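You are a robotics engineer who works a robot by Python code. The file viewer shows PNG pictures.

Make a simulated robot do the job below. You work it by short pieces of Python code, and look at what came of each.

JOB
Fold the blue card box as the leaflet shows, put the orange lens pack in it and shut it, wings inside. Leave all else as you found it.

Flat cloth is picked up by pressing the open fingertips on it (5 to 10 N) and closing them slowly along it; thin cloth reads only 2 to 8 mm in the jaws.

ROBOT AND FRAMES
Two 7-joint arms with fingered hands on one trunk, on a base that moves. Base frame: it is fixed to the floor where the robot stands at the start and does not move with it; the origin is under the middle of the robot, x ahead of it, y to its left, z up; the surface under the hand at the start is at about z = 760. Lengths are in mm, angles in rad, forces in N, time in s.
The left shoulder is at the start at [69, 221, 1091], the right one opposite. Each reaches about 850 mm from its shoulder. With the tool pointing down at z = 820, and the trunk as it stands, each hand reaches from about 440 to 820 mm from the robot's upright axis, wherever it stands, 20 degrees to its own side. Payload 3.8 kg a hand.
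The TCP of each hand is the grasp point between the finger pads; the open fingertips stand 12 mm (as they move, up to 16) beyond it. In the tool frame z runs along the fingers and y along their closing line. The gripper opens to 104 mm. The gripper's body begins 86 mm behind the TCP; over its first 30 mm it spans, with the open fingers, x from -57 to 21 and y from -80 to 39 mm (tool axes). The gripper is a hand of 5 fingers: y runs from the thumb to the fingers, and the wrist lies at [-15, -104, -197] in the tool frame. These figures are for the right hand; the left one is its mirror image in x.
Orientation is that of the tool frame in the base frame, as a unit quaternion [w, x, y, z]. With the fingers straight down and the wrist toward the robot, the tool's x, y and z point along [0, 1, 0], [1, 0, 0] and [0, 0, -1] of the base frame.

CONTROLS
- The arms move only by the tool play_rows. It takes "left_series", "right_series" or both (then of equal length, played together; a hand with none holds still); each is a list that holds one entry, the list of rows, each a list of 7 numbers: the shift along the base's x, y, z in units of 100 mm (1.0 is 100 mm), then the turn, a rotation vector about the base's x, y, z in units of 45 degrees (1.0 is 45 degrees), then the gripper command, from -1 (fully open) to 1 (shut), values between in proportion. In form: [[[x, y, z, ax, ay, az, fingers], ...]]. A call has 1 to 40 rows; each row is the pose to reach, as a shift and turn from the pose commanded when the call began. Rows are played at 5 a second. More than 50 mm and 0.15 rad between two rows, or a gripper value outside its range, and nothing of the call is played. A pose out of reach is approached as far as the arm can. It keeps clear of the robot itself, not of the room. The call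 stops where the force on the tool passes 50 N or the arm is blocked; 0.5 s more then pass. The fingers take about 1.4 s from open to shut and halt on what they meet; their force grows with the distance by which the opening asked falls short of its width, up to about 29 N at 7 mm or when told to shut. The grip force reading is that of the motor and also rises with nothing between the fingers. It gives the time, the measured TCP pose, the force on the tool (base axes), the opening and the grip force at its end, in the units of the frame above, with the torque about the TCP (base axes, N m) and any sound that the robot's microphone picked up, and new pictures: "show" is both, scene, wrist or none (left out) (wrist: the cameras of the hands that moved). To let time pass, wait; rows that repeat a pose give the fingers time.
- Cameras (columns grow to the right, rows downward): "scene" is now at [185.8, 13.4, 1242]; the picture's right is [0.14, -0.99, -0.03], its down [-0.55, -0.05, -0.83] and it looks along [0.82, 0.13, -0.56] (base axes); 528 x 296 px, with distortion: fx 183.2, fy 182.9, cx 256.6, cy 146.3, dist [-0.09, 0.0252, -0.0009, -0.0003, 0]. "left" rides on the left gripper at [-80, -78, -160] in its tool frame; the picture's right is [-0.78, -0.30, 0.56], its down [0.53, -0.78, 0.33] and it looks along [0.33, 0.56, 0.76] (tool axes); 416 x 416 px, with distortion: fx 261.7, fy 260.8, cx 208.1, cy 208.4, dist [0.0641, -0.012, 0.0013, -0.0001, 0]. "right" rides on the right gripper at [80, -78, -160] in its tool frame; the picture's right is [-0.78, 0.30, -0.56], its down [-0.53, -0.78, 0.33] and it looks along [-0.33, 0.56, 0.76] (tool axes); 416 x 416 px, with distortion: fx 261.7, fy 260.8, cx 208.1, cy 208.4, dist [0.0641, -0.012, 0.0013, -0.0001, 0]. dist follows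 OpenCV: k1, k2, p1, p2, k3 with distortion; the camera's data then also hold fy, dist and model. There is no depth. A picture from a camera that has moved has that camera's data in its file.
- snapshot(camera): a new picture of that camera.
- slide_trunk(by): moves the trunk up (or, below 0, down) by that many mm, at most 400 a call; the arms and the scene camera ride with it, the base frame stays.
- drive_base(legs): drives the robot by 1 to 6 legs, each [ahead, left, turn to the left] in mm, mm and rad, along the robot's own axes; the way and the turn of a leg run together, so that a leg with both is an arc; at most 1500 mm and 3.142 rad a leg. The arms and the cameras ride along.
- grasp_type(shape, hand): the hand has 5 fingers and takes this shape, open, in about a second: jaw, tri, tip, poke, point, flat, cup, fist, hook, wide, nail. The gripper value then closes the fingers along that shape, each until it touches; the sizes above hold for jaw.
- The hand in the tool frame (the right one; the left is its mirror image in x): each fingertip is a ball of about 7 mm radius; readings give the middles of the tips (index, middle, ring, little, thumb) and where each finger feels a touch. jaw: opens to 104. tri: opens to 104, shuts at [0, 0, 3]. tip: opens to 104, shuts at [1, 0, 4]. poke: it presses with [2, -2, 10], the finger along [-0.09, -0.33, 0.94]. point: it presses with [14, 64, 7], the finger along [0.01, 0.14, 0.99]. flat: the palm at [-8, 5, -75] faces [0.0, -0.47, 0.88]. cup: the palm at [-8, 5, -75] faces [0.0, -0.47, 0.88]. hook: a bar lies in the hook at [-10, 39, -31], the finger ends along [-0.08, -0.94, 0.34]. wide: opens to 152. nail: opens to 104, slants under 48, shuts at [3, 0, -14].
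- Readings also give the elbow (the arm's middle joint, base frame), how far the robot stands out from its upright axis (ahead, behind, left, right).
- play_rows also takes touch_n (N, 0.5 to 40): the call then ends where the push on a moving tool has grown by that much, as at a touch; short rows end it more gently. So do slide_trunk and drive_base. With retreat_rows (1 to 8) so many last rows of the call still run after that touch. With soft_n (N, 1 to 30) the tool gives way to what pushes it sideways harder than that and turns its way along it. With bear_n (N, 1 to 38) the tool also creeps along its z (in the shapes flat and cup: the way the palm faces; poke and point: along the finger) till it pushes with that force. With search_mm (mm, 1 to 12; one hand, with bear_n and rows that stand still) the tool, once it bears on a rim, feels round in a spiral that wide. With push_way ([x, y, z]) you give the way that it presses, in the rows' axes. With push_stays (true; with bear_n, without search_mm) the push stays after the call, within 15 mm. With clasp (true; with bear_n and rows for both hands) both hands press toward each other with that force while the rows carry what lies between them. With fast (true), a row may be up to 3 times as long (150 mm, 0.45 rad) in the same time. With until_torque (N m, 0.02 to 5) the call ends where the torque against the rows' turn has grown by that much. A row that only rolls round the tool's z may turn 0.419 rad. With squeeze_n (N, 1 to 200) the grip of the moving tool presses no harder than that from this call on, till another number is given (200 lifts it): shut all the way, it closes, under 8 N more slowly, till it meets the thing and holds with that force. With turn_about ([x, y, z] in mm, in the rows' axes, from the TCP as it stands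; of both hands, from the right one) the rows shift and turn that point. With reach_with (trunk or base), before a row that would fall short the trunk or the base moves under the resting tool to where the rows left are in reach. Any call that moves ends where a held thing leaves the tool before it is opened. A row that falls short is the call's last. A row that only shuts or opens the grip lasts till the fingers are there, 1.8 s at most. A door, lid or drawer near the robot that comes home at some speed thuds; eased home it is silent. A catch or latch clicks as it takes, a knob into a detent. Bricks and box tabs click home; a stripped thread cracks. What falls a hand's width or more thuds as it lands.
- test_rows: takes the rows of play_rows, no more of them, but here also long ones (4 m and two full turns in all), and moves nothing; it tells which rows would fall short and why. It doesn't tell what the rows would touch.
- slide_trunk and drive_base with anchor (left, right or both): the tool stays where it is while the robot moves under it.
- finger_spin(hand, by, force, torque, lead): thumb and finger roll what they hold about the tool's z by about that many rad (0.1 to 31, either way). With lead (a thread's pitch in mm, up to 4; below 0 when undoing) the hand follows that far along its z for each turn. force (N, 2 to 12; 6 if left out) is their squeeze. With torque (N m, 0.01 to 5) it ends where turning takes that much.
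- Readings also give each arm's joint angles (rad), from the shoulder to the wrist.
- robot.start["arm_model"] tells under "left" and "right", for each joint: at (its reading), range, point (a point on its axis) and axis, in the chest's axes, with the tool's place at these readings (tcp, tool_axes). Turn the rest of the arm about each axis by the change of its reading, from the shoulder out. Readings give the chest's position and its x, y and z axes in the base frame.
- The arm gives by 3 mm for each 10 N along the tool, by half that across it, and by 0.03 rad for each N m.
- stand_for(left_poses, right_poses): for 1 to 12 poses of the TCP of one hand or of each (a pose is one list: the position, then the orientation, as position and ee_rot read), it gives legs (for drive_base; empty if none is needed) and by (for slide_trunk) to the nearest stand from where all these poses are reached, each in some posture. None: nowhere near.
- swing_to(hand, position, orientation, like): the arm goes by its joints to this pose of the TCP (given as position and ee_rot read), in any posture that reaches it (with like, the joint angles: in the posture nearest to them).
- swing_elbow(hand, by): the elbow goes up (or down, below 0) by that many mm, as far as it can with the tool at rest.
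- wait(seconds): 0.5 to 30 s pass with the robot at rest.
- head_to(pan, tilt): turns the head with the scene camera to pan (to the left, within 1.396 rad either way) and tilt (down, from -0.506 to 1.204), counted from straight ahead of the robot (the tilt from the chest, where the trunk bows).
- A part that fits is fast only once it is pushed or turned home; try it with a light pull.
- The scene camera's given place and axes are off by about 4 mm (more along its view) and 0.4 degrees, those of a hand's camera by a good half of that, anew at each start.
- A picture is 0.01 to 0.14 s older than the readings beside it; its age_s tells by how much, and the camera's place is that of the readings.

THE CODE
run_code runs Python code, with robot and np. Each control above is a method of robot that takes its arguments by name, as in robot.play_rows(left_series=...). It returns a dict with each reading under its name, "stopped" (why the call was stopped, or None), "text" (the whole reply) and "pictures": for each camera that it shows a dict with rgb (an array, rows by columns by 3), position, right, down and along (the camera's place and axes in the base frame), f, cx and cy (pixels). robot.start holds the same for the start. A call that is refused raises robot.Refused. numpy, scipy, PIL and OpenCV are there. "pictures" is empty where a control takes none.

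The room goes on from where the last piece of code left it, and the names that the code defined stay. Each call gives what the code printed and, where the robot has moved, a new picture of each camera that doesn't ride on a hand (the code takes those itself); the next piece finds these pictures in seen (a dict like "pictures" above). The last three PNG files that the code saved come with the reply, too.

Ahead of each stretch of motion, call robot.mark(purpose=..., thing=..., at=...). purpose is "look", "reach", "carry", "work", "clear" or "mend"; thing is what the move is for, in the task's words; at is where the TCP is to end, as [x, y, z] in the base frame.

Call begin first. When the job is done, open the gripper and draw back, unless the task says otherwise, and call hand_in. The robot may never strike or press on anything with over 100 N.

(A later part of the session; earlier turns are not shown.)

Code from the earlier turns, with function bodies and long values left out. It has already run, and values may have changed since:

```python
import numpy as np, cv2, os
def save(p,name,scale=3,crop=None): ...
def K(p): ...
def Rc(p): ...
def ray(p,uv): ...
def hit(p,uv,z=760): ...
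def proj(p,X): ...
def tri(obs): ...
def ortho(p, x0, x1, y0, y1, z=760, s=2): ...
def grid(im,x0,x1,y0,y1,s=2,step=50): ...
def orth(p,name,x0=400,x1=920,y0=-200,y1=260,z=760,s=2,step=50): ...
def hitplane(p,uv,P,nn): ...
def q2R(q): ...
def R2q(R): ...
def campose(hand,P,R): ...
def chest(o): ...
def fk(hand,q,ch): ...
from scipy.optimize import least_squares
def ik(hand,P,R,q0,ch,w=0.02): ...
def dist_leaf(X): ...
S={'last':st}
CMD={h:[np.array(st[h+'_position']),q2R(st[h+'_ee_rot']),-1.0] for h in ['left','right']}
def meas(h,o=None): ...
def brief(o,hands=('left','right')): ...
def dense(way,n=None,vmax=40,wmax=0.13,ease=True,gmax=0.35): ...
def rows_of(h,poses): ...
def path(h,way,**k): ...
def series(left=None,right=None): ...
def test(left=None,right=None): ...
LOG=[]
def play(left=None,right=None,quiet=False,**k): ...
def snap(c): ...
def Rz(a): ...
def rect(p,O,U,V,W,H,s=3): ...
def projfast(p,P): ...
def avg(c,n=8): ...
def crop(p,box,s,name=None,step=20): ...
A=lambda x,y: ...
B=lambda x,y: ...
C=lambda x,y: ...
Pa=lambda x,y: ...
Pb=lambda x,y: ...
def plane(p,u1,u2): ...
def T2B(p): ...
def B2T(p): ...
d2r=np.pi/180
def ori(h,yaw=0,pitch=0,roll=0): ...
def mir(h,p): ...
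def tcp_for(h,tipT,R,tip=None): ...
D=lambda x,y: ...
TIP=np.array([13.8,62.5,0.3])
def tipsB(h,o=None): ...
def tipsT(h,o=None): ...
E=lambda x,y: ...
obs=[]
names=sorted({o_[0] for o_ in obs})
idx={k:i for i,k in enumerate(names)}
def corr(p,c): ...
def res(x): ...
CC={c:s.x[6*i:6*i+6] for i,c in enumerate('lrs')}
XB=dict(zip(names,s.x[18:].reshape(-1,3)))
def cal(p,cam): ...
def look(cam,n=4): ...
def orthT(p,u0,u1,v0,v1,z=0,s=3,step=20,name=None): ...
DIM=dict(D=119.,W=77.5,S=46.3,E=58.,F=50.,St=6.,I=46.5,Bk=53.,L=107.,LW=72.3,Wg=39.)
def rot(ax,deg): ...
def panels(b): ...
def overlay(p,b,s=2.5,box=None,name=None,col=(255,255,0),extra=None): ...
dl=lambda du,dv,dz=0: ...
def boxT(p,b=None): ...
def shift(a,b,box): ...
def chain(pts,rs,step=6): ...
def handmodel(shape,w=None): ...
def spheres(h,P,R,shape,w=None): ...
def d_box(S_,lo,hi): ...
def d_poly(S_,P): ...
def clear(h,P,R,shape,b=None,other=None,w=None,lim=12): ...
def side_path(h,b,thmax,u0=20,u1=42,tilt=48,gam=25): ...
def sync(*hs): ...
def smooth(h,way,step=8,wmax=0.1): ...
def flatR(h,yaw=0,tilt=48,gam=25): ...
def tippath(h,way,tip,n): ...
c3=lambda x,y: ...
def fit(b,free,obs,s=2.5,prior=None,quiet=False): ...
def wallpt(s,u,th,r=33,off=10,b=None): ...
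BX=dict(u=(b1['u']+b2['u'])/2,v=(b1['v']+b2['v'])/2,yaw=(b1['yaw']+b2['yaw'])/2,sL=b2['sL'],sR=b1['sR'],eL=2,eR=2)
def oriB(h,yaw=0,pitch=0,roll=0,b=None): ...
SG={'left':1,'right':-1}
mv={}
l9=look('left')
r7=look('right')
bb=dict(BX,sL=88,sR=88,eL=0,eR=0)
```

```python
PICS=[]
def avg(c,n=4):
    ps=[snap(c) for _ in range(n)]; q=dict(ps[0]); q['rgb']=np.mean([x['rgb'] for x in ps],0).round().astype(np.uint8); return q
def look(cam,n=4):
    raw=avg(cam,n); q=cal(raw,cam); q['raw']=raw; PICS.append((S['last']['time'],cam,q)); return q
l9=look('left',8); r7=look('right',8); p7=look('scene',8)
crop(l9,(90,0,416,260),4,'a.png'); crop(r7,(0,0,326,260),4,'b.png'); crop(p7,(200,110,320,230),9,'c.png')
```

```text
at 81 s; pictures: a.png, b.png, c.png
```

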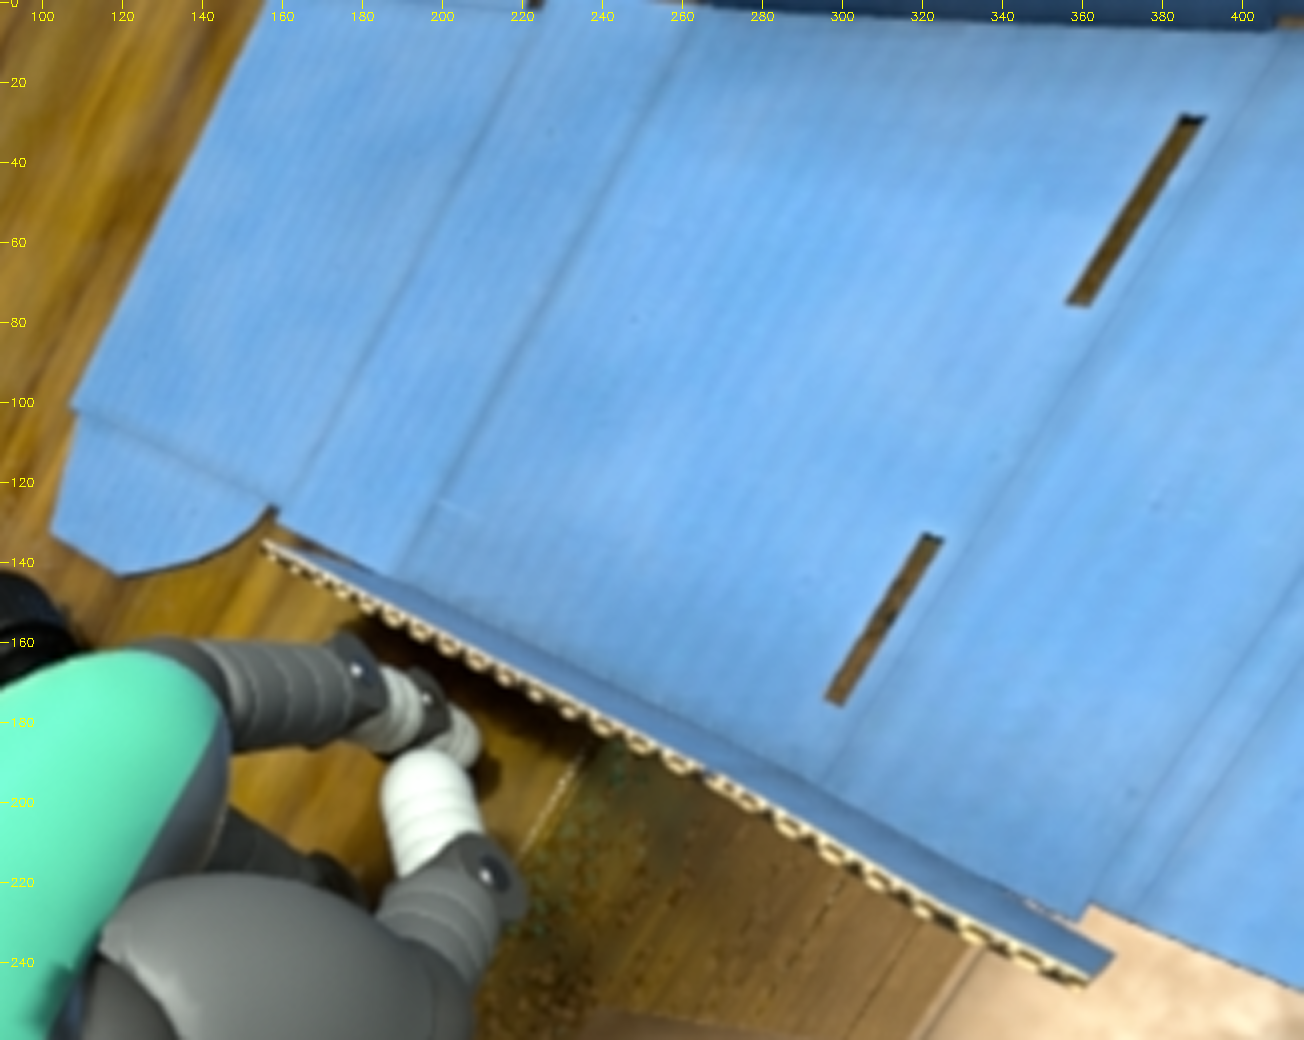

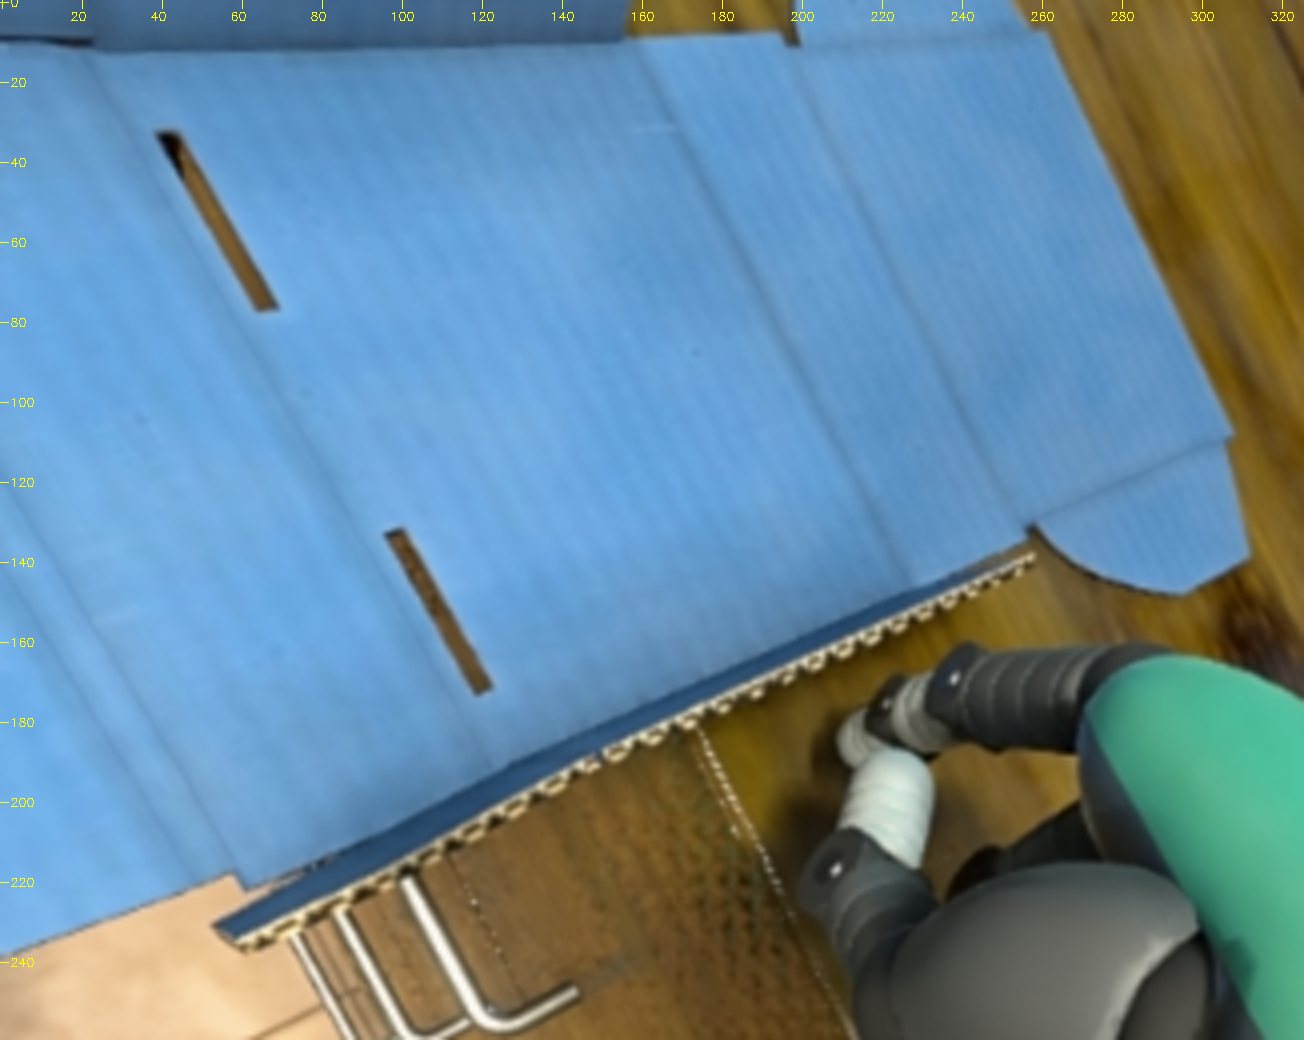

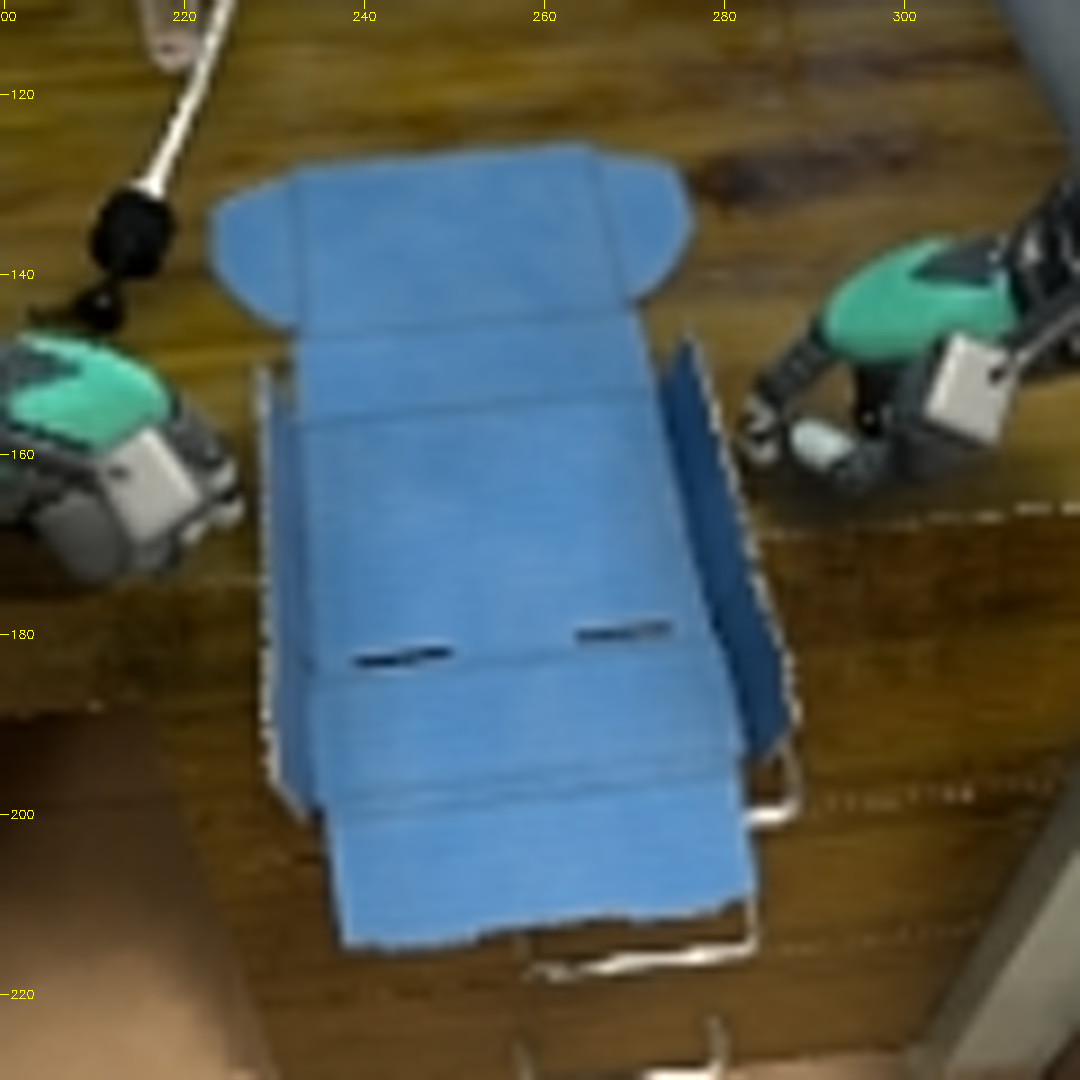

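```python
La=lambda x,y:(l9['raw'],np.array([90+x/4-.5,y/4-.5])); Ra=lambda x,y:(r7['raw'],np.array([x/4-.5,y/4-.5])); Sa=lambda x,y:(p7['raw'],np.array([200+x/9-.5,110+y/9-.5]))
obs2=[('slotR_out','l',*La(1194,116)),('slotR_in','l',*La(1077,305)),('slotL_in','l',*La(933,536)),('slotL_out','l',*La(832,704)),('frontTopL','l',*La(1090,904)),('lidL','l',*La(71,406)),('lidHingeL','l',*La(279,508)),
('slotL_out','r',*Ra(167,132)),('slotL_in','r',*Ra(268,310)),('slotR_in','r',*Ra(394,531)),('slotR_out','r',*Ra(485,692)),('frontTopR','r',*Ra(235,873)),('lidR','r',*Ra(1233,435)),('wingR1','r',*Ra(1250,555)),('lidHingeR','r',*Ra(1027,525)),('lidHingeL','r',*Ra(790,47)),
('slotL_out','s',*Sa(354,663)),('slotL_in','s',*Sa(452,653)),('slotR_in','s',*Sa(575,636)),('slotR_out','s',*Sa(672,627)),('innerL','s',*Sa(343,946)),('innerR','s',*Sa(757,899)),('lidL','s',*Sa(293,170)),('lidR','s',*Sa(588,145))]
def moved(p,h,o):
    P,R=meas(h); P2,R2=meas(h,o); M=(R2*R.inv()); q=dict(p)
    q['position']=P2+M.apply(np.array(p['position'])-P)
    for k in('right','down','along'): q[k]=M.apply(np.array(p[k]))
    return q
o78=[x for x in LOG if abs(x['time']-78.3)<.06][0]
known=[('l',*La(455,742),tipsB('left')[0]),('r',*Ra(862,740),tipsB('right')[0]),('s',*Sa(224,506),tipsB('left')[0]),('s',*Sa(763,447),tipsB('right')[0]),
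 ('l',moved(l9['raw'],'left',o78),np.array([607,152])/2.5-.5,tipsB('right',o78)[0]),('r',moved(r7['raw'],'right',o78),np.array([446,168])/2.5-.5,tipsB('left',o78)[0])]
piv=np.array([570,34,0.])
def res2(x):
    r=list(res(x[:-3])); cs={c:x[6*i:6*i+6] for i,c in enumerate('lrs')}; X=x[18:-3].reshape(-1,3); Rm=rot([0,0,1],x[-1])
    for k,c,p_,uv in obs2: r+=list((projfast(corr(p_,cs[c]),(Rm@(X[idx[k]]-piv)+piv+[x[-3],x[-2],0])[None])[0]-uv)/0.5)
    for c,p_,uv,Xk in known: r+=list((projfast(corr(p_,cs[c]),Xk[None])[0]-uv)/0.8)
    return np.array(r)
x0=np.r_[np.concatenate([CC[c] for c in 'lrs']),np.array([XB[k] for k in names]).ravel(),-218,-34,2]
s2=least_squares(res2,x0,loss='soft_l1'); rr=res2(s2.x)
CC={c:s2.x[6*i:6*i+6] for i,c in enumerate('lrs')}
for c in CC: print(c,(CC[c][:3]/d2r).round(2),CC[c][3:].round(1))
print('rms1',np.sqrt(np.mean(rr[:2*len(obs)]**2))*.4,'epoch2',(rr[-2*len(known)-2*len(obs2):-2*len(known)]*.5).round(1),'tips',(rr[-2*len(known):]*.8).round(1))
XB=dict(zip(names,s2.x[18:-3].reshape(-1,3)))
for k in names: print(k,B2T(XB[k]).round(1),end='; ')
```

```text
l [-0.46 -0.25 -0.01] [-0.3  1.8  3.1]
r [-0.26  0.02  0.17] [-0.3  0.7 -8.3]
s [-0.23  0.04 -0.21] [-1.1  0.6 -4.5]
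rms1 0.25280132927902554 epoch2 [-0.2 -0.5 -0.1 -0.1 -0.1  0.2  0.1  0.2  0.6  0.9 -0.9  0.2 -1.2  0.
 -0.2  0.1  0.4  0.1 -0.1  0.1 -0.2 -0.   0.  -0.4  0.2  0.2  0.1  0.5
  0.1  0.1  0.2  0.1  0.   0.  -0.1 -0.2  0.2  0.2 -0.  -0.  -0.  -0.1
  0.5 -0.6  0.1 -0.1  0.1 -0.3] tips [-1.1 -0.1  0.8  0.2  0.3  0.6 -0.2 -0.2 -0.1 -2.2 -2.  -1.5]
baseBL [290.6  94.4   2. ]; baseBR [291.3 -60.3   2. ]; baseFL [171.   95.5   2. ]; baseFR [171.  -61.4   2.1]; earL_in [112.6  97.7   1.9]; earL_out [112.6 130.8   1.4]; earL_out2 [134.3 141.3  -0.8]; earR_in [111.5 -62.9   0.8]; earR_out [112.4 -96.   -0.5]; earR_out2 [ 133.  -106.6   -0.2]; frontTopL [120.   92.1   1.4]; frontTopR [119.9 -56.9   0.3]; innerL [67.6 89.4  2.4]; innerR [ 67.4 -53.5   0.3]; lidHingeL [342.2  89.2   2.9]; lidHingeR [343.2 -55.8   2.7]; lidL [454.   88.3   1.6]; lidR [451.6 -56.2   4. ]; sideL_back [290.1 141.2   2. ]; sideR_back [ 288.1 -108.1    3.3]; sideR_front [ 171.8 -108.4    1.5]; slotL_in [175.9  41.3   2.1]; slotL_out [175.7  77.8   2. ]; slotR_in [175.5  -6.4   2. ]; slotR_out [175.6 -43.1   1.9]; wingR1 [430.5 -95.4   4. ]; wingR2 [391.4 -95.6   3.9];
at 81 s; pictures: none, as the robot has not moved
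```

```python
DIM.update(D=120.,W=77.8,S=46.8,E=58.6,F=51.,St=6.,I=46.5,Bk=52.3,L=108.5,LW=72.4)
l9=look('left'); r7=look('right')
cl=lambda x,y:((x+360)/4*2.5,y/4*2.5); cr=lambda x,y:(x/4*2.5,y/4*2.5)
BX=fit(dict(BX,sL=80,sR=80,eL=0,eR=0),['u','v','yaw','sL','sR','eL','eR'],[(l9,'slotR',2,cl(1180,114)),(l9,'slotL',0,cl(944,540)),(l9,'slotL',3,cl(840,707)),(l9,'sL',2,cl(263,541)),(l9,'eL',3,cl(1092,980)),(l9,'eL',4,cl(1114,955)),(l9,'l',2,cl(71,406)),
 (r7,'slotL',3,cr(156,131)),(r7,'slotR',0,cr(385,534)),(r7,'slotR',3,cr(476,695)),(r7,'sR',2,cr(1034,553)),(r7,'eR',3,cr(236,941)),(r7,'eR',4,cr(213,926)),(r7,'l',1,cr(1233,435))])
def jawtips(w): 
    a=1-w/104.; return np.array([0,-(7+w/2),2+12*a*(1-a)]),np.array([-3,7+w/2,4+12*a*(1-a)])
ch=chest(S['last'])
for U in (0,15,30):
    b=dict(BX,u=U,yaw=0)
    for h,n_,t,o_,tip in [('left','hold',(75,25,8),(80,-25,0),TIP),('left','hold',(75,25,8),(65,-25,0),TIP),('right','earL0',(-45,100,25),(0,-15,0),TIP),('right','earL1',(38,47,30),(10,-15,0),TIP),('right','earR1',(38,-47,30),(10,-15,0),TIP),
        ('right','thumb0',(-90,-15,-14),(0,58,0),jawtips(104)[0]),('right','thumb1',(-9,-15,42),(0,45,0),jawtips(104)[0]),('right','pinch',(-9,-15,35),(0,-15,0),jawtips(10)[0])]:
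        R=oriB(h,*o_,b=b); P=tcp_for(h,boxT(t,b),R,tip)
        q,e1,e2=ik(h,P,R,S['last'][h+'_joint angles'],ch); pt=fk(h,q,ch)[2]
        print(U,h,n_,round(e1,1),round(e2,2),q.round(2),'elbow',pt[3].round(),'wrist',pt[5].round())
```

```text
{'u': -48.5, 'v': 6.4, 'yaw': 0.8, 'sL': 78.3, 'sR': 79.6, 'eL': -2.4, 'eR': -4.7} res [0.6, 0.5, -0.7, -0.2, -0.3, -0.3, -1.4, 0.3, -0.1, -0.8, 0.2, 1.2, -0.0, 0.1, 1.3, 1.3, 0.3, 0.2, -0.1, -0.0, -0.4, 1.1, -0.5, -0.4, 0.0, 1.3, -109.6, -95.2]
0 left hold 0.1 0.0 [ 1.27  0.32 -1.27  1.01  1.28 -1.32 -0.66] elbow [ 208.  287. 1057.] wrist [ 484.  112. 1018.]
0 left hold 0.0 0.0 [ 1.26  0.39 -1.3   1.15  1.23 -1.29 -0.32] elbow [ 202.  306. 1056.] wrist [ 465.  112. 1018.]
0 right earL0 0.0 0.0 [ 0.52  0.01 -0.91  1.79  0.04 -1.76  0.82] elbow [  74. -198.  904.] wrist [ 242.   60. 1019.]
0 right earL1 0.0 0.0 [ 0.69  0.1  -0.78  1.61  0.29 -1.6   0.53] elbow [ 120. -230.  932.] wrist [ 3.390e+02 -1.000e+00  1.024e+03]
0 right earR1 0.0 0.0 [ 0.63  0.31 -0.66  1.73  0.42 -1.58  0.42] elbow [ 103. -293.  931.] wrist [ 349.  -95. 1024.]
0 right thumb0 0.1 0.0 [ 0.37  0.55 -1.32  1.81 -1.38 -1.18  1.85] elbow [  16. -348.  913.] wrist [126. -54. 813.]
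0 right thumb1 0.0 0.0 [ 0.25  0.29 -0.8   1.86 -0.91 -0.79  1.19] elbow [   1. -283.  886.] wrist [226. -43. 911.]
0 right pinch 0.0 0.0 [ 0.69  0.13 -0.72  1.55  0.25 -1.58  0.62] elbow [ 120. -239.  933.] wrist [ 361.  -29. 1012.]
15 left hold 0.1 0.0 [ 1.28  0.26 -1.25  0.89  1.28 -1.32 -0.73] elbow [ 213.  271. 1060.] wrist [ 499.  114. 1018.]
15 left hold 0.1 0.0 [ 1.27  0.34 -1.28  1.05  1.24 -1.29 -0.38] elbow [ 207.  293. 1057.] wrist [ 480.  114. 1018.]
15 right earL0 0.0 0.0 [ 0.55 -0.01 -0.9   1.74  0.06 -1.74  0.81] elbow [  82. -195.  909.] wrist [ 257.   62. 1019.]
15 right earL1 0.0 0.0 [ 0.73  0.08 -0.77  1.54  0.3  -1.58  0.51] elbow [ 128. -224.  939.] wrist [ 354.    0. 1024.]
15 right earR1 0.0 0.0 [ 0.67  0.29 -0.66  1.67  0.42 -1.56  0.4 ] elbow [ 112. -287.  936.] wrist [ 364.  -93. 1024.]
15 right thumb0 0.0 0.0 [ 0.34  0.52 -1.25  1.78 -1.39 -1.11  1.85] elbow [  12. -340.  908.] wrist [141. -52. 813.]
15 right thumb1 0.0 0.0 [ 0.27  0.25 -0.77  1.81 -0.89 -0.76  1.17] elbow [   7. -272.  885.] wrist [241. -42. 911.]
15 right pinch 0.0 0.0 [ 0.73  0.11 -0.72  1.48  0.26 -1.56  0.6 ] elbow [ 130. -233.  940.] wrist [ 376.  -27. 1012.]
30 left hold 0.1 0.0 [ 1.3   0.19 -1.22  0.75  1.27 -1.32 -0.81] elbow [ 218.  251. 1065.] wrist [ 514.  115. 1018.]
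30 left hold 0.1 0.0 [ 1.28  0.29 -1.26  0.93  1.24 -1.29 -0.44] elbow [ 212.  278. 1060.] wrist [ 495.  115. 1018.]
30 right earL0 0.0 0.0 [ 0.58 -0.02 -0.89  1.68  0.08 -1.72  0.8 ] elbow [  91. -191.  915.] wrist [ 272.   64. 1019.]
30 right earL1 0.0 0.0 [ 0.76  0.07 -0.77  1.47  0.31 -1.55  0.49] elbow [ 137. -219.  946.] wrist [ 369.    2. 1024.]
30 right earR1 0.0 0.0 [ 0.71  0.27 -0.66  1.6   0.43 -1.54  0.38] elbow [ 122. -281.  941.] wrist [ 379.  -92. 1024.]
30 right thumb0 0.1 0.0 [ 0.4   0.51 -1.28  1.74 -1.35 -1.12  1.86] elbow [  27. -338.  911.] wrist [155. -51. 813.]
30 right thumb1 0.0 0.0 [ 0.29  0.21 -0.74  1.76 -0.88 -0.72  1.15] elbow [  14. -262.  885.] wrist [256. -40. 911.]
30 right pinch 0.0 0.0 [ 0.77  0.09 -0.72  1.41  0.28 -1.53  0.59] elbow [ 139. -228.  947.] wrist [ 391.  -25. 1012.]
at 81 s; pictures: none, as the robot has not moved
```

```python
sync('left','right')
B2=dict(BX,u=20.,v=6.,yaw=0.)
mv={}
for h in ('left','right'):
    s=SG[h]
    way=[(boxT((68,s*(77.8+5),33)),oriB(h,30,-10)),(boxT((68,s*(77.8+5),33),B2),oriB(h,30,-10,b=B2))]
    a=tippath(h,way[:1],TIP,4); P0=CMD[h]; CMD[h]=list(a[-1]); b_=tippath(h,way[1:],TIP,7); CMD[h]=P0
    mv[h]=a+[a[-1]]+b_
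print([clear('right',P,R,'point',None,lim=20) for P,R,g in mv['right']])
t=test(**mv)
robot.mark(purpose='carry',thing='blue card box',at=list(mv['right'][-1][0]))
o=play(**mv); print(tipsT('left')[0],tipsT('right')[0])
l9=look('left'); r7=look('right'); bb=dict(B2,sL=90,sR=90)
overlay(l9,bb,name='a.png'); overlay(r7,bb,name='b.png')
```

```text
['', '', '', '', '', '', '', '', '', '', '', '']
every row is in reach
left fingertips at the last pose, as now bent (base frame): [[482.0, 97.0, 793.0], [438.0, 143.0, 861.0], [442.0, 157.0, 866.0], [448.0, 168.0, 871.0], [456.0, 104.0, 825.0]]
right fingertips at the last pose, as now bent (base frame): [[500.0, -68.0, 792.0], [467.0, -121.0, 860.0], [474.0, -135.0, 866.0], [481.0, -144.0, 870.0], [477.0, -81.0, 824.0]]
t 83.7 stopped None {}
  left [432.1, 134.4, 802.7] [-0.072, 0.835, 0.544, -0.047] F [0.2, 1.4, -0.5] T [0.02, 0.03, 0.03] w 96.2 g 0.1 elb [144.5, 410.5, 1063.3]
  right [458.2, -114.4, 802.9] [-0.043, 0.452, 0.887, -0.08] F [1.0, -0.8, -0.2] T [-0.02, 0.02, -0.04] w 0.0 g 0.1 elb [124.1, -316.5, 958.0]
   > left_touch: [[-19.1, 68.6, -3.0], -, -, -, -]
   > right_touch: [[19.8, 69.2, -3.2], -, -, -, -]
   > left joints allow a turn about the tool's z of: [1.745, -2.443]
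   > right joints allow a turn about the tool's z of: [2.269, -1.222]
[87.7 88.3 32.3] [ 88.4 -76.3  31.3]
at 84 s; pictures: scene, a.png, b.png
```

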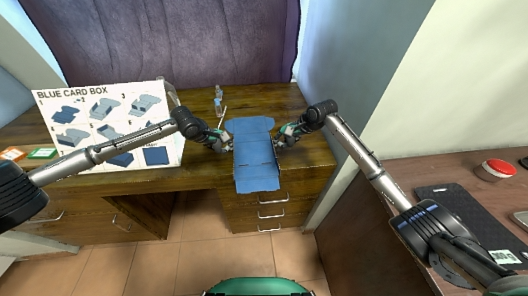

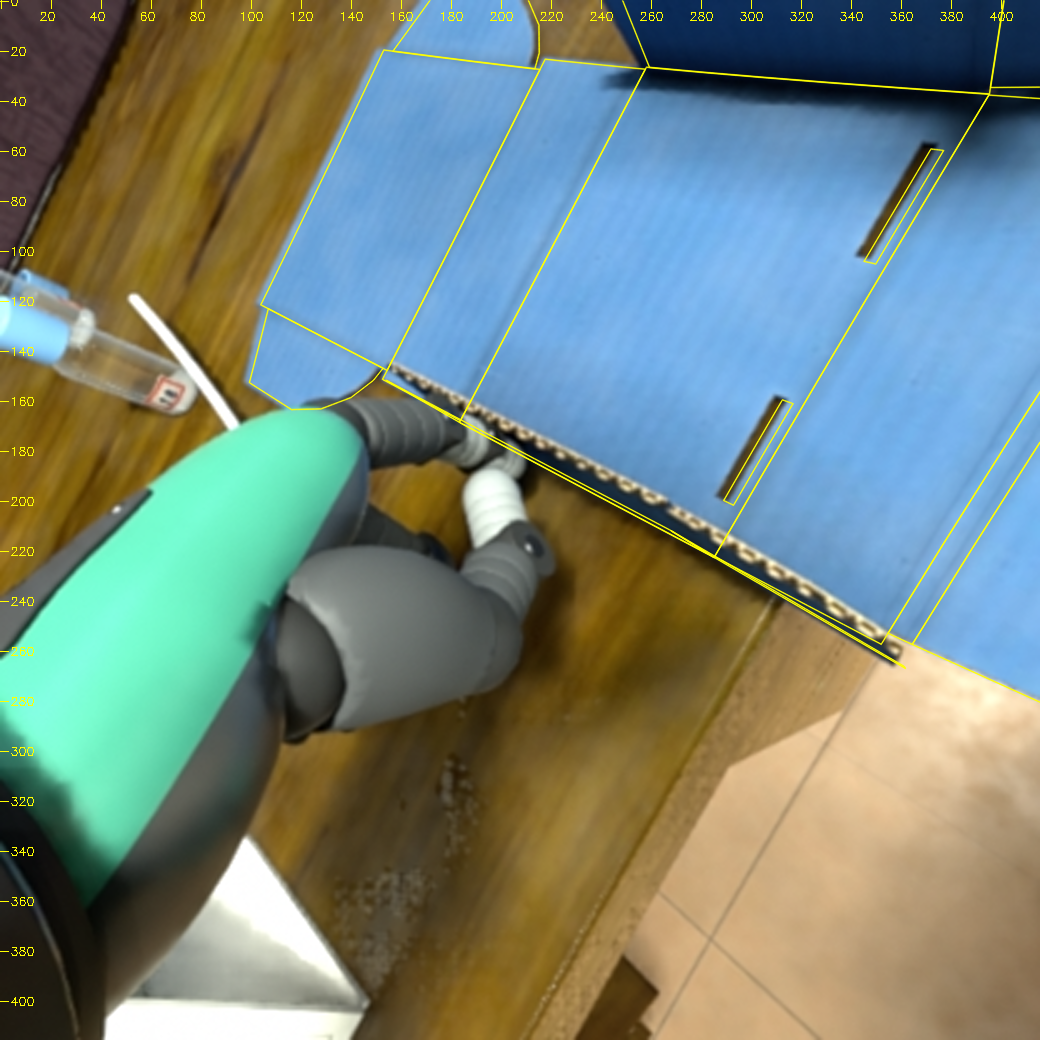

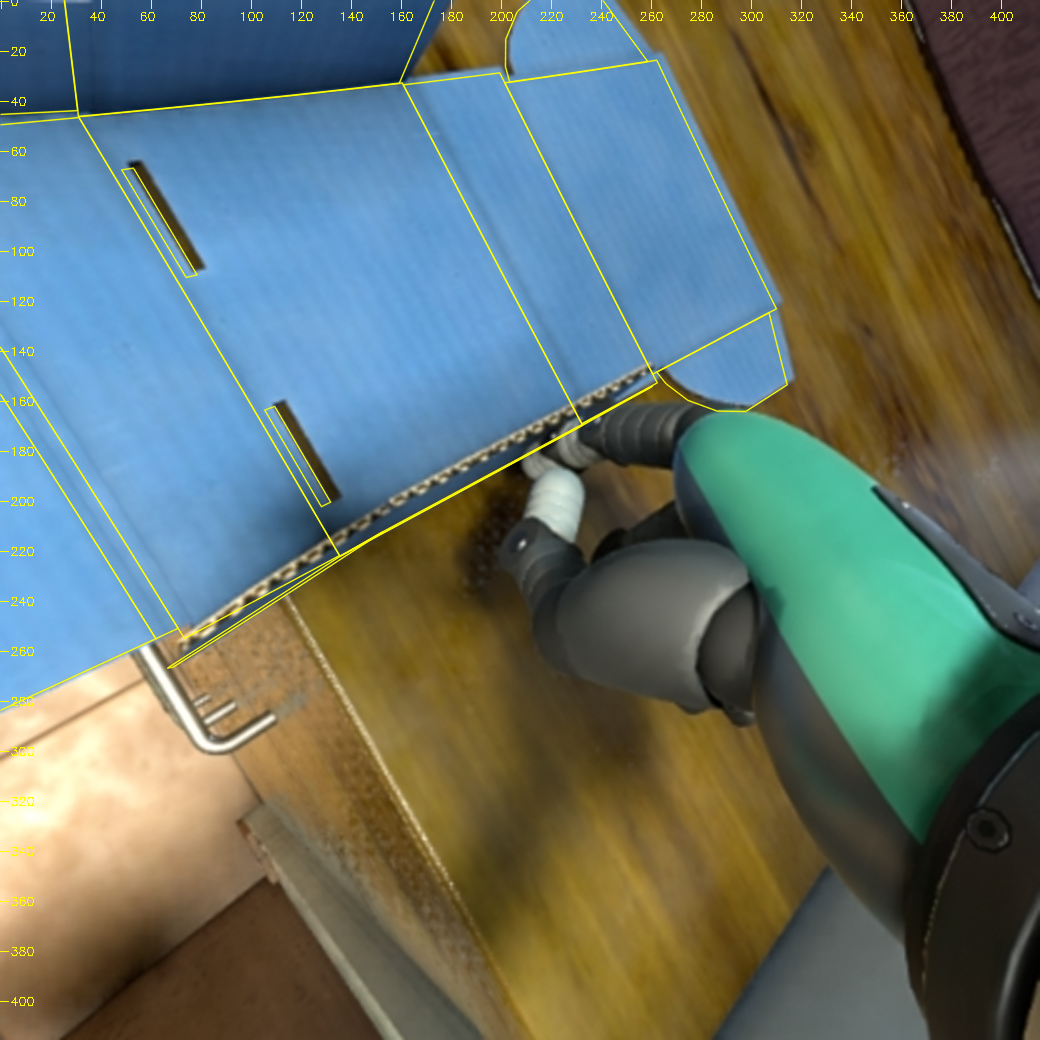

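```python
BX=dict(u=23.5,v=6.3,yaw=0.,sL=79,sR=79,eL=-2,eR=-4)
def armsph(h,P,R,shape,w=None):
    sp=spheres(h,P,R,shape,w); ch=chest(S['last'])
    q,e1,e2=ik(h,P,R,S['last'][h+'_joint angles'],ch); pt=B2T(fk(h,q,ch)[2])
    sp['fore']=chain([pt[3],pt[3]+(pt[5]-pt[3])*.2,pt[3]+(pt[5]-pt[3])*.3,pt[5]],[55,45,28,34]); return sp
def earpt(s,e,r=44,off=8.5,z=26,b=None,lean=11):
    c,sn=np.cos(e*d2r),np.sin(e*d2r)
    return boxT((-r*c-off*sn,s*(77.8+z*np.tan(lean*d2r)-r*sn+off*c),z),b)
sync('left','right')
RH=oriB('left',78,-25); HT=(75,25)
pl=tippath('left',[(boxT((68,100,38)),oriB('left',32,-10)),(boxT((70,98,66)),oriB('left',45,-15)),(boxT((HT[0],HT[1]+12,62)),oriB('left',72,-24)),(boxT((*HT,40)),RH),(boxT((*HT,14)),RH)],TIP,14)
Re=oriB('right',12,-15)
pr=tippath('right',[(boxT((66,-100,38)),oriB('right',30,-10)),(boxT((45,-98,72)),oriB('right',26,-11)),(boxT((-45,0,80)),oriB('right',15,-13)),(boxT((-46,100,72)),Re),(boxT((-45,110,50)),Re),(earpt(1,-14),Re)],TIP,18)
for i in range(18):
    a=pl[min(i,13)]; print(i,clear('right',*pr[i][:2],'point',BX,armsph('left',*a[:2],'point'),lim=14),'|',clear('left',*a[:2],'point',BX,lim=14))
t=test(left=pl,right=pr)
PH=tcp_for('left',boxT((*HT,7)),RH); hold=armsph('left',PH,RH,'point')
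for e in (0,30,60,90,115,140):
    for yw in (12,25):
        R=oriB('right',yw,-15); print(e,yw,clear('right',tcp_for('right',earpt(1,e),R),R,'point',dict(BX,eL=e),hold,lim=14))
for e in (0,30,60,90,115,140):
    R=oriB('right',20,-18); print('R',e,clear('right',tcp_for('right',earpt(-1,e),R),R,'point',dict(BX,eL=78,eR=e),hold,lim=14))
```

```text
0 i-sR:-3.9 | i-sL:-7.6
1 i-sR:4.9 | i-sL:1.8
2  | i-sL:4.6
3  | 
4  | 
5  | 
6  | 
7  | 
8  | 
9  | 
10  | 
11  | 
12  | i-table:12.1
13  | i-base:4.5 i-table:7.0
14 cam-other_fore:26.5 | i-base:4.5 i-table:7.0
15 cam-other_fore:25.3 | i-base:4.5 i-table:7.0
16  | i-base:4.5 i-table:7.0
17 i-eL:4.2 | i-base:4.5 i-table:7.0
every row is in reach
left fingertips at the last pose, as now bent (base frame): [[498.0, 42.0, 775.0], [509.0, 86.0, 856.0], [523.0, 91.0, 862.0], [535.0, 93.0, 866.0], [489.0, 57.0, 813.0]]
right fingertips at the last pose, as now bent (base frame): [[376.0, 105.0, 787.0], [333.0, 66.0, 860.0], [336.0, 51.0, 865.0], [341.0, 40.0, 869.0], [352.0, 101.0, 821.0]]
0 12 i-eL:-3.8
0 25 i-eL:-3.5
30 12 i-eL:-5.1
30 25 i-eL:-4.8
60 12 i-eL:-4.1
60 25 i-eL:-4.0
90 12 i-eL:-2.4
90 25 i-eL:-2.5
115 12 i-eL:-1.0
115 25 i-eL:-1.3
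140 12 i-eL:-0.2 wrist-other_cam:19.1 i-other_t:19.6 cam-other_cam:20.3
140 25 i-eL:-0.2 i-other_t:19.3 cam-other_cam:24.1
R 0 i-eR:-3.4
R 30 i-eR:-5.0
R 60 i-eR:-4.6
R 90 i-eR:-3.7
R 115 i-eR:-2.1
R 140 i-eR:-0.5 m-sR:5.7
at 84 s; pictures: scene
```

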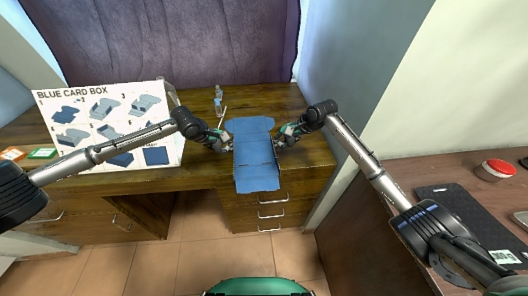

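```python
pl=tippath('left',[(boxT((68,103,38)),oriB('left',32,-10)),(boxT((70,101,68)),oriB('left',45,-15)),(boxT((HT[0],HT[1]+12,64)),oriB('left',72,-24)),(boxT((*HT,40)),RH),(boxT((*HT,12)),RH)],TIP,15)
pr=tippath('right',[(boxT((66,-103,38)),oriB('right',30,-10)),(boxT((45,-100,72)),oriB('right',26,-11)),(boxT((-45,0,80)),oriB('right',15,-13)),(boxT((-46,102,72)),Re),(boxT((-43,113,50)),Re),(boxT((-42,106,27)),Re)],TIP,18)
robot.mark(purpose='reach',thing='left ear of the blue card box',at=list(pr[-1][0]))
o=play(left=pl,right=pr); print(tipsT('left')[0],tipsT('right')[0]); sync('left','right')
robot.mark(purpose='work',thing='floor of the blue card box',at=list(CMD['left'][0]))
o=play(left=[tuple(CMD['left'])]*4,bear_n=10,push_way=[0,0,-1],push_stays=True); print(tipsT('left')[0])
l9=look('left'); r7=look('right')
overlay(l9,BX,name='a.png'); overlay(r7,BX,name='b.png')
```

```text
t 87.8 stopped None {}
  left [493.8, 98.5, 800.0] [-0.216, 0.963, 0.155, -0.036] F [0.3, 0.1, 0.2] T [0.02, 0.02, -0.01] w 0.1 g 0.0 elb [217.6, 266.6, 1078.2]
  right [321.8, 76.7, 802.0] [-0.075, 0.581, 0.804, -0.104] F [0.1, 0.1, 0.9] T [0.0, 0.02, -0.01] w 95.9 g 0.1 elb [144.1, -243.9, 950.7]
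   > left joints allow a turn about the tool's z of: [0.175, -1.92]
   > right joints allow a turn about the tool's z of: [1.571, -2.094]
[97.5 30.9 13.8] [-18.7 112.4  26.2]
(cmd reset to measured) left
t 88.8 stopped None {}
  left [495.8, 99.2, 795.8] [-0.209, 0.965, 0.156, -0.035] F [0.6, 1.6, 9.8] T [-0.49, -0.04, -0.02] w 95.9 g 0.1 elb [217.2, 267.7, 1074.7]
   > left_mean force: [0.02, 0.52, 5.23]
   > left_touch: [[-10.5, 66.6, 5.6], -, -, -, -]
   > right_mean force: [0.27, -0.06, 0.01]
   > left joints allow a turn about the tool's z of: [0.175, -1.745]
[99.6 31.8 10.3]
at 89 s; pictures: scene, a.png, b.png
```

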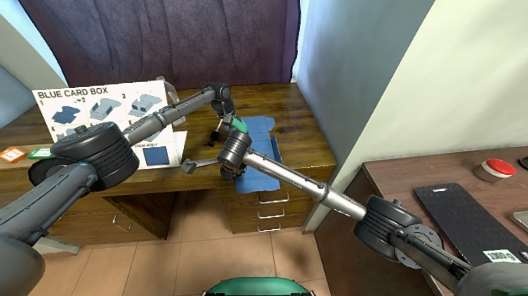

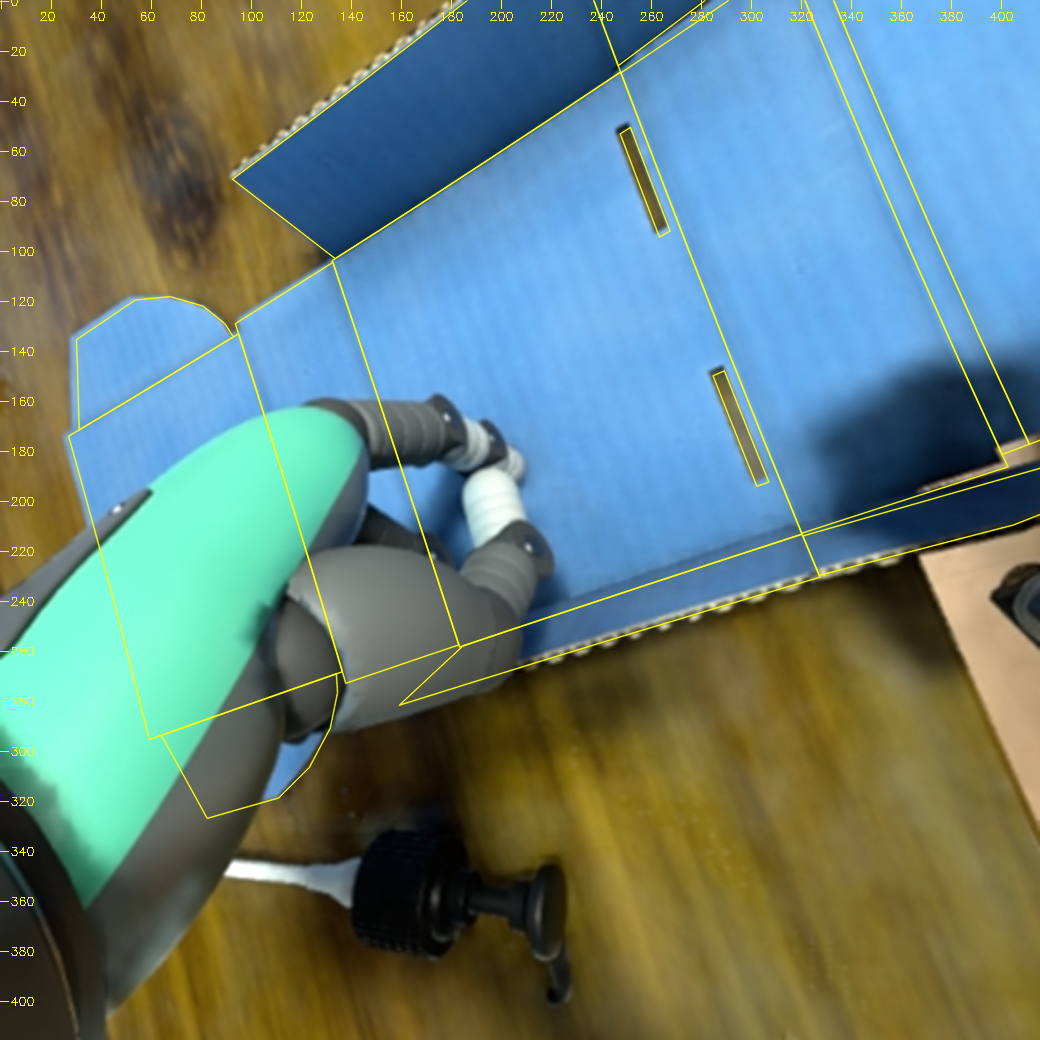

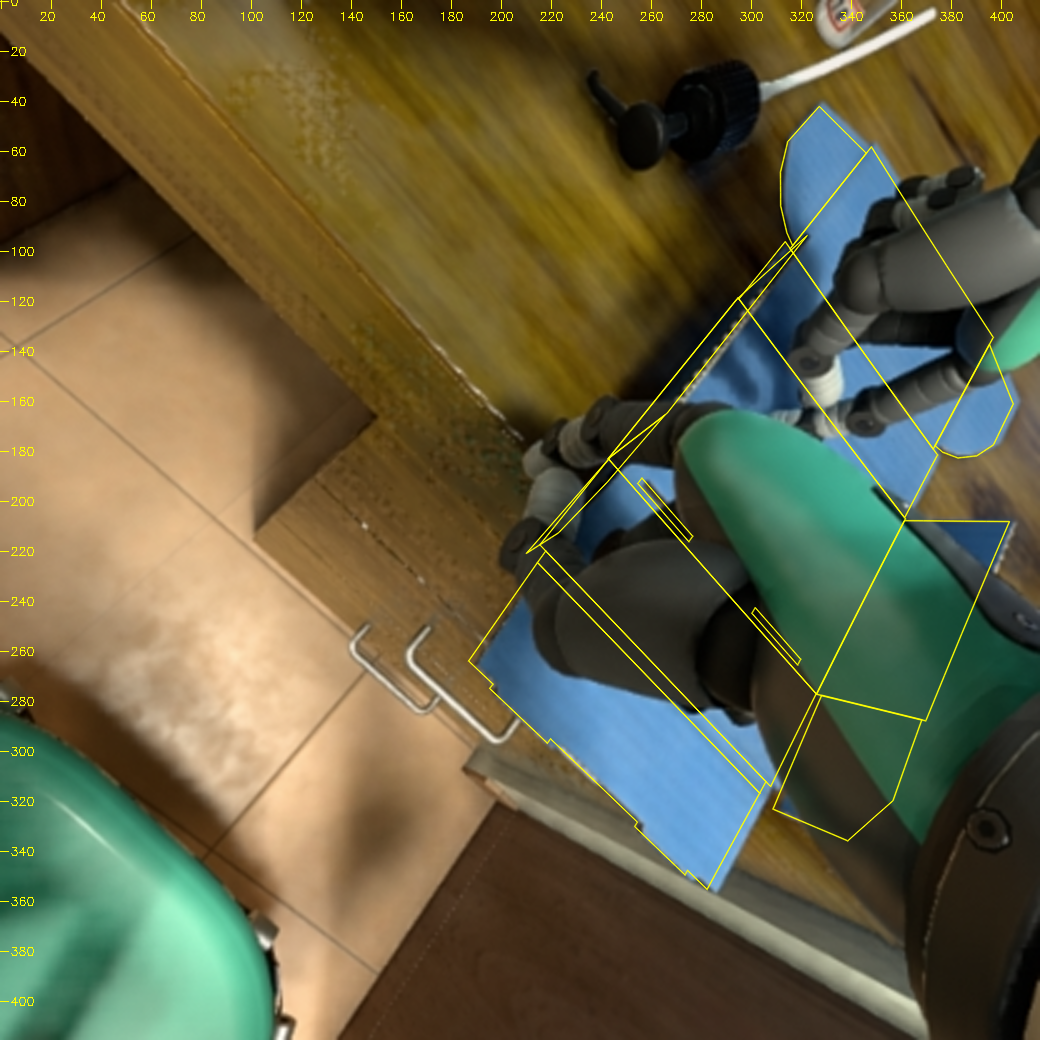

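```python
BX.update(u=24.,v=6.)
way=[(earpt(1,e,43,off,z),oriB('right',yw,-15)) for e,off,z,yw in[(0,9,26,12),(25,8.5,26,14),(50,8.5,26,16),(75,8,27,19),(100,6,28,22),(122,3,29,24),(142,0,29,25)]]
pr=tippath('right',way,TIP,15)
robot.mark(purpose='work',thing='left ear of the blue card box',at=list(pr[-1][0]))
o=play(right=pr+[pr[-1]]); print(tipsT('right')[0],o['left_force'])
l9=look('left'); r7=look('right'); bb=dict(BX,eL=140)
overlay(l9,bb,name='a.png'); overlay(r7,bb,name='b.png')
```

```text
t 92.5 stopped None {}
  right [409.0, 26.2, 806.7] [-0.064, 0.491, 0.861, -0.115] F [-0.8, -0.8, 0.5] T [0.0, -0.01, 0.01] w 95.9 g 0.1 elb [168.0, -262.7, 982.1]
   > left_touch: [[-9.9, 69.0, 5.2], -, -, -, -]
   > right_touch: [[19.7, 65.8, 2.2], -, -, -, -]
   > right joints allow a turn about the tool's z of: [1.396, -1.396]
[55.2 63.5 30.9] [-0.8, 3.0, 10.6]
at 93 s; pictures: scene, a.png, b.png
```

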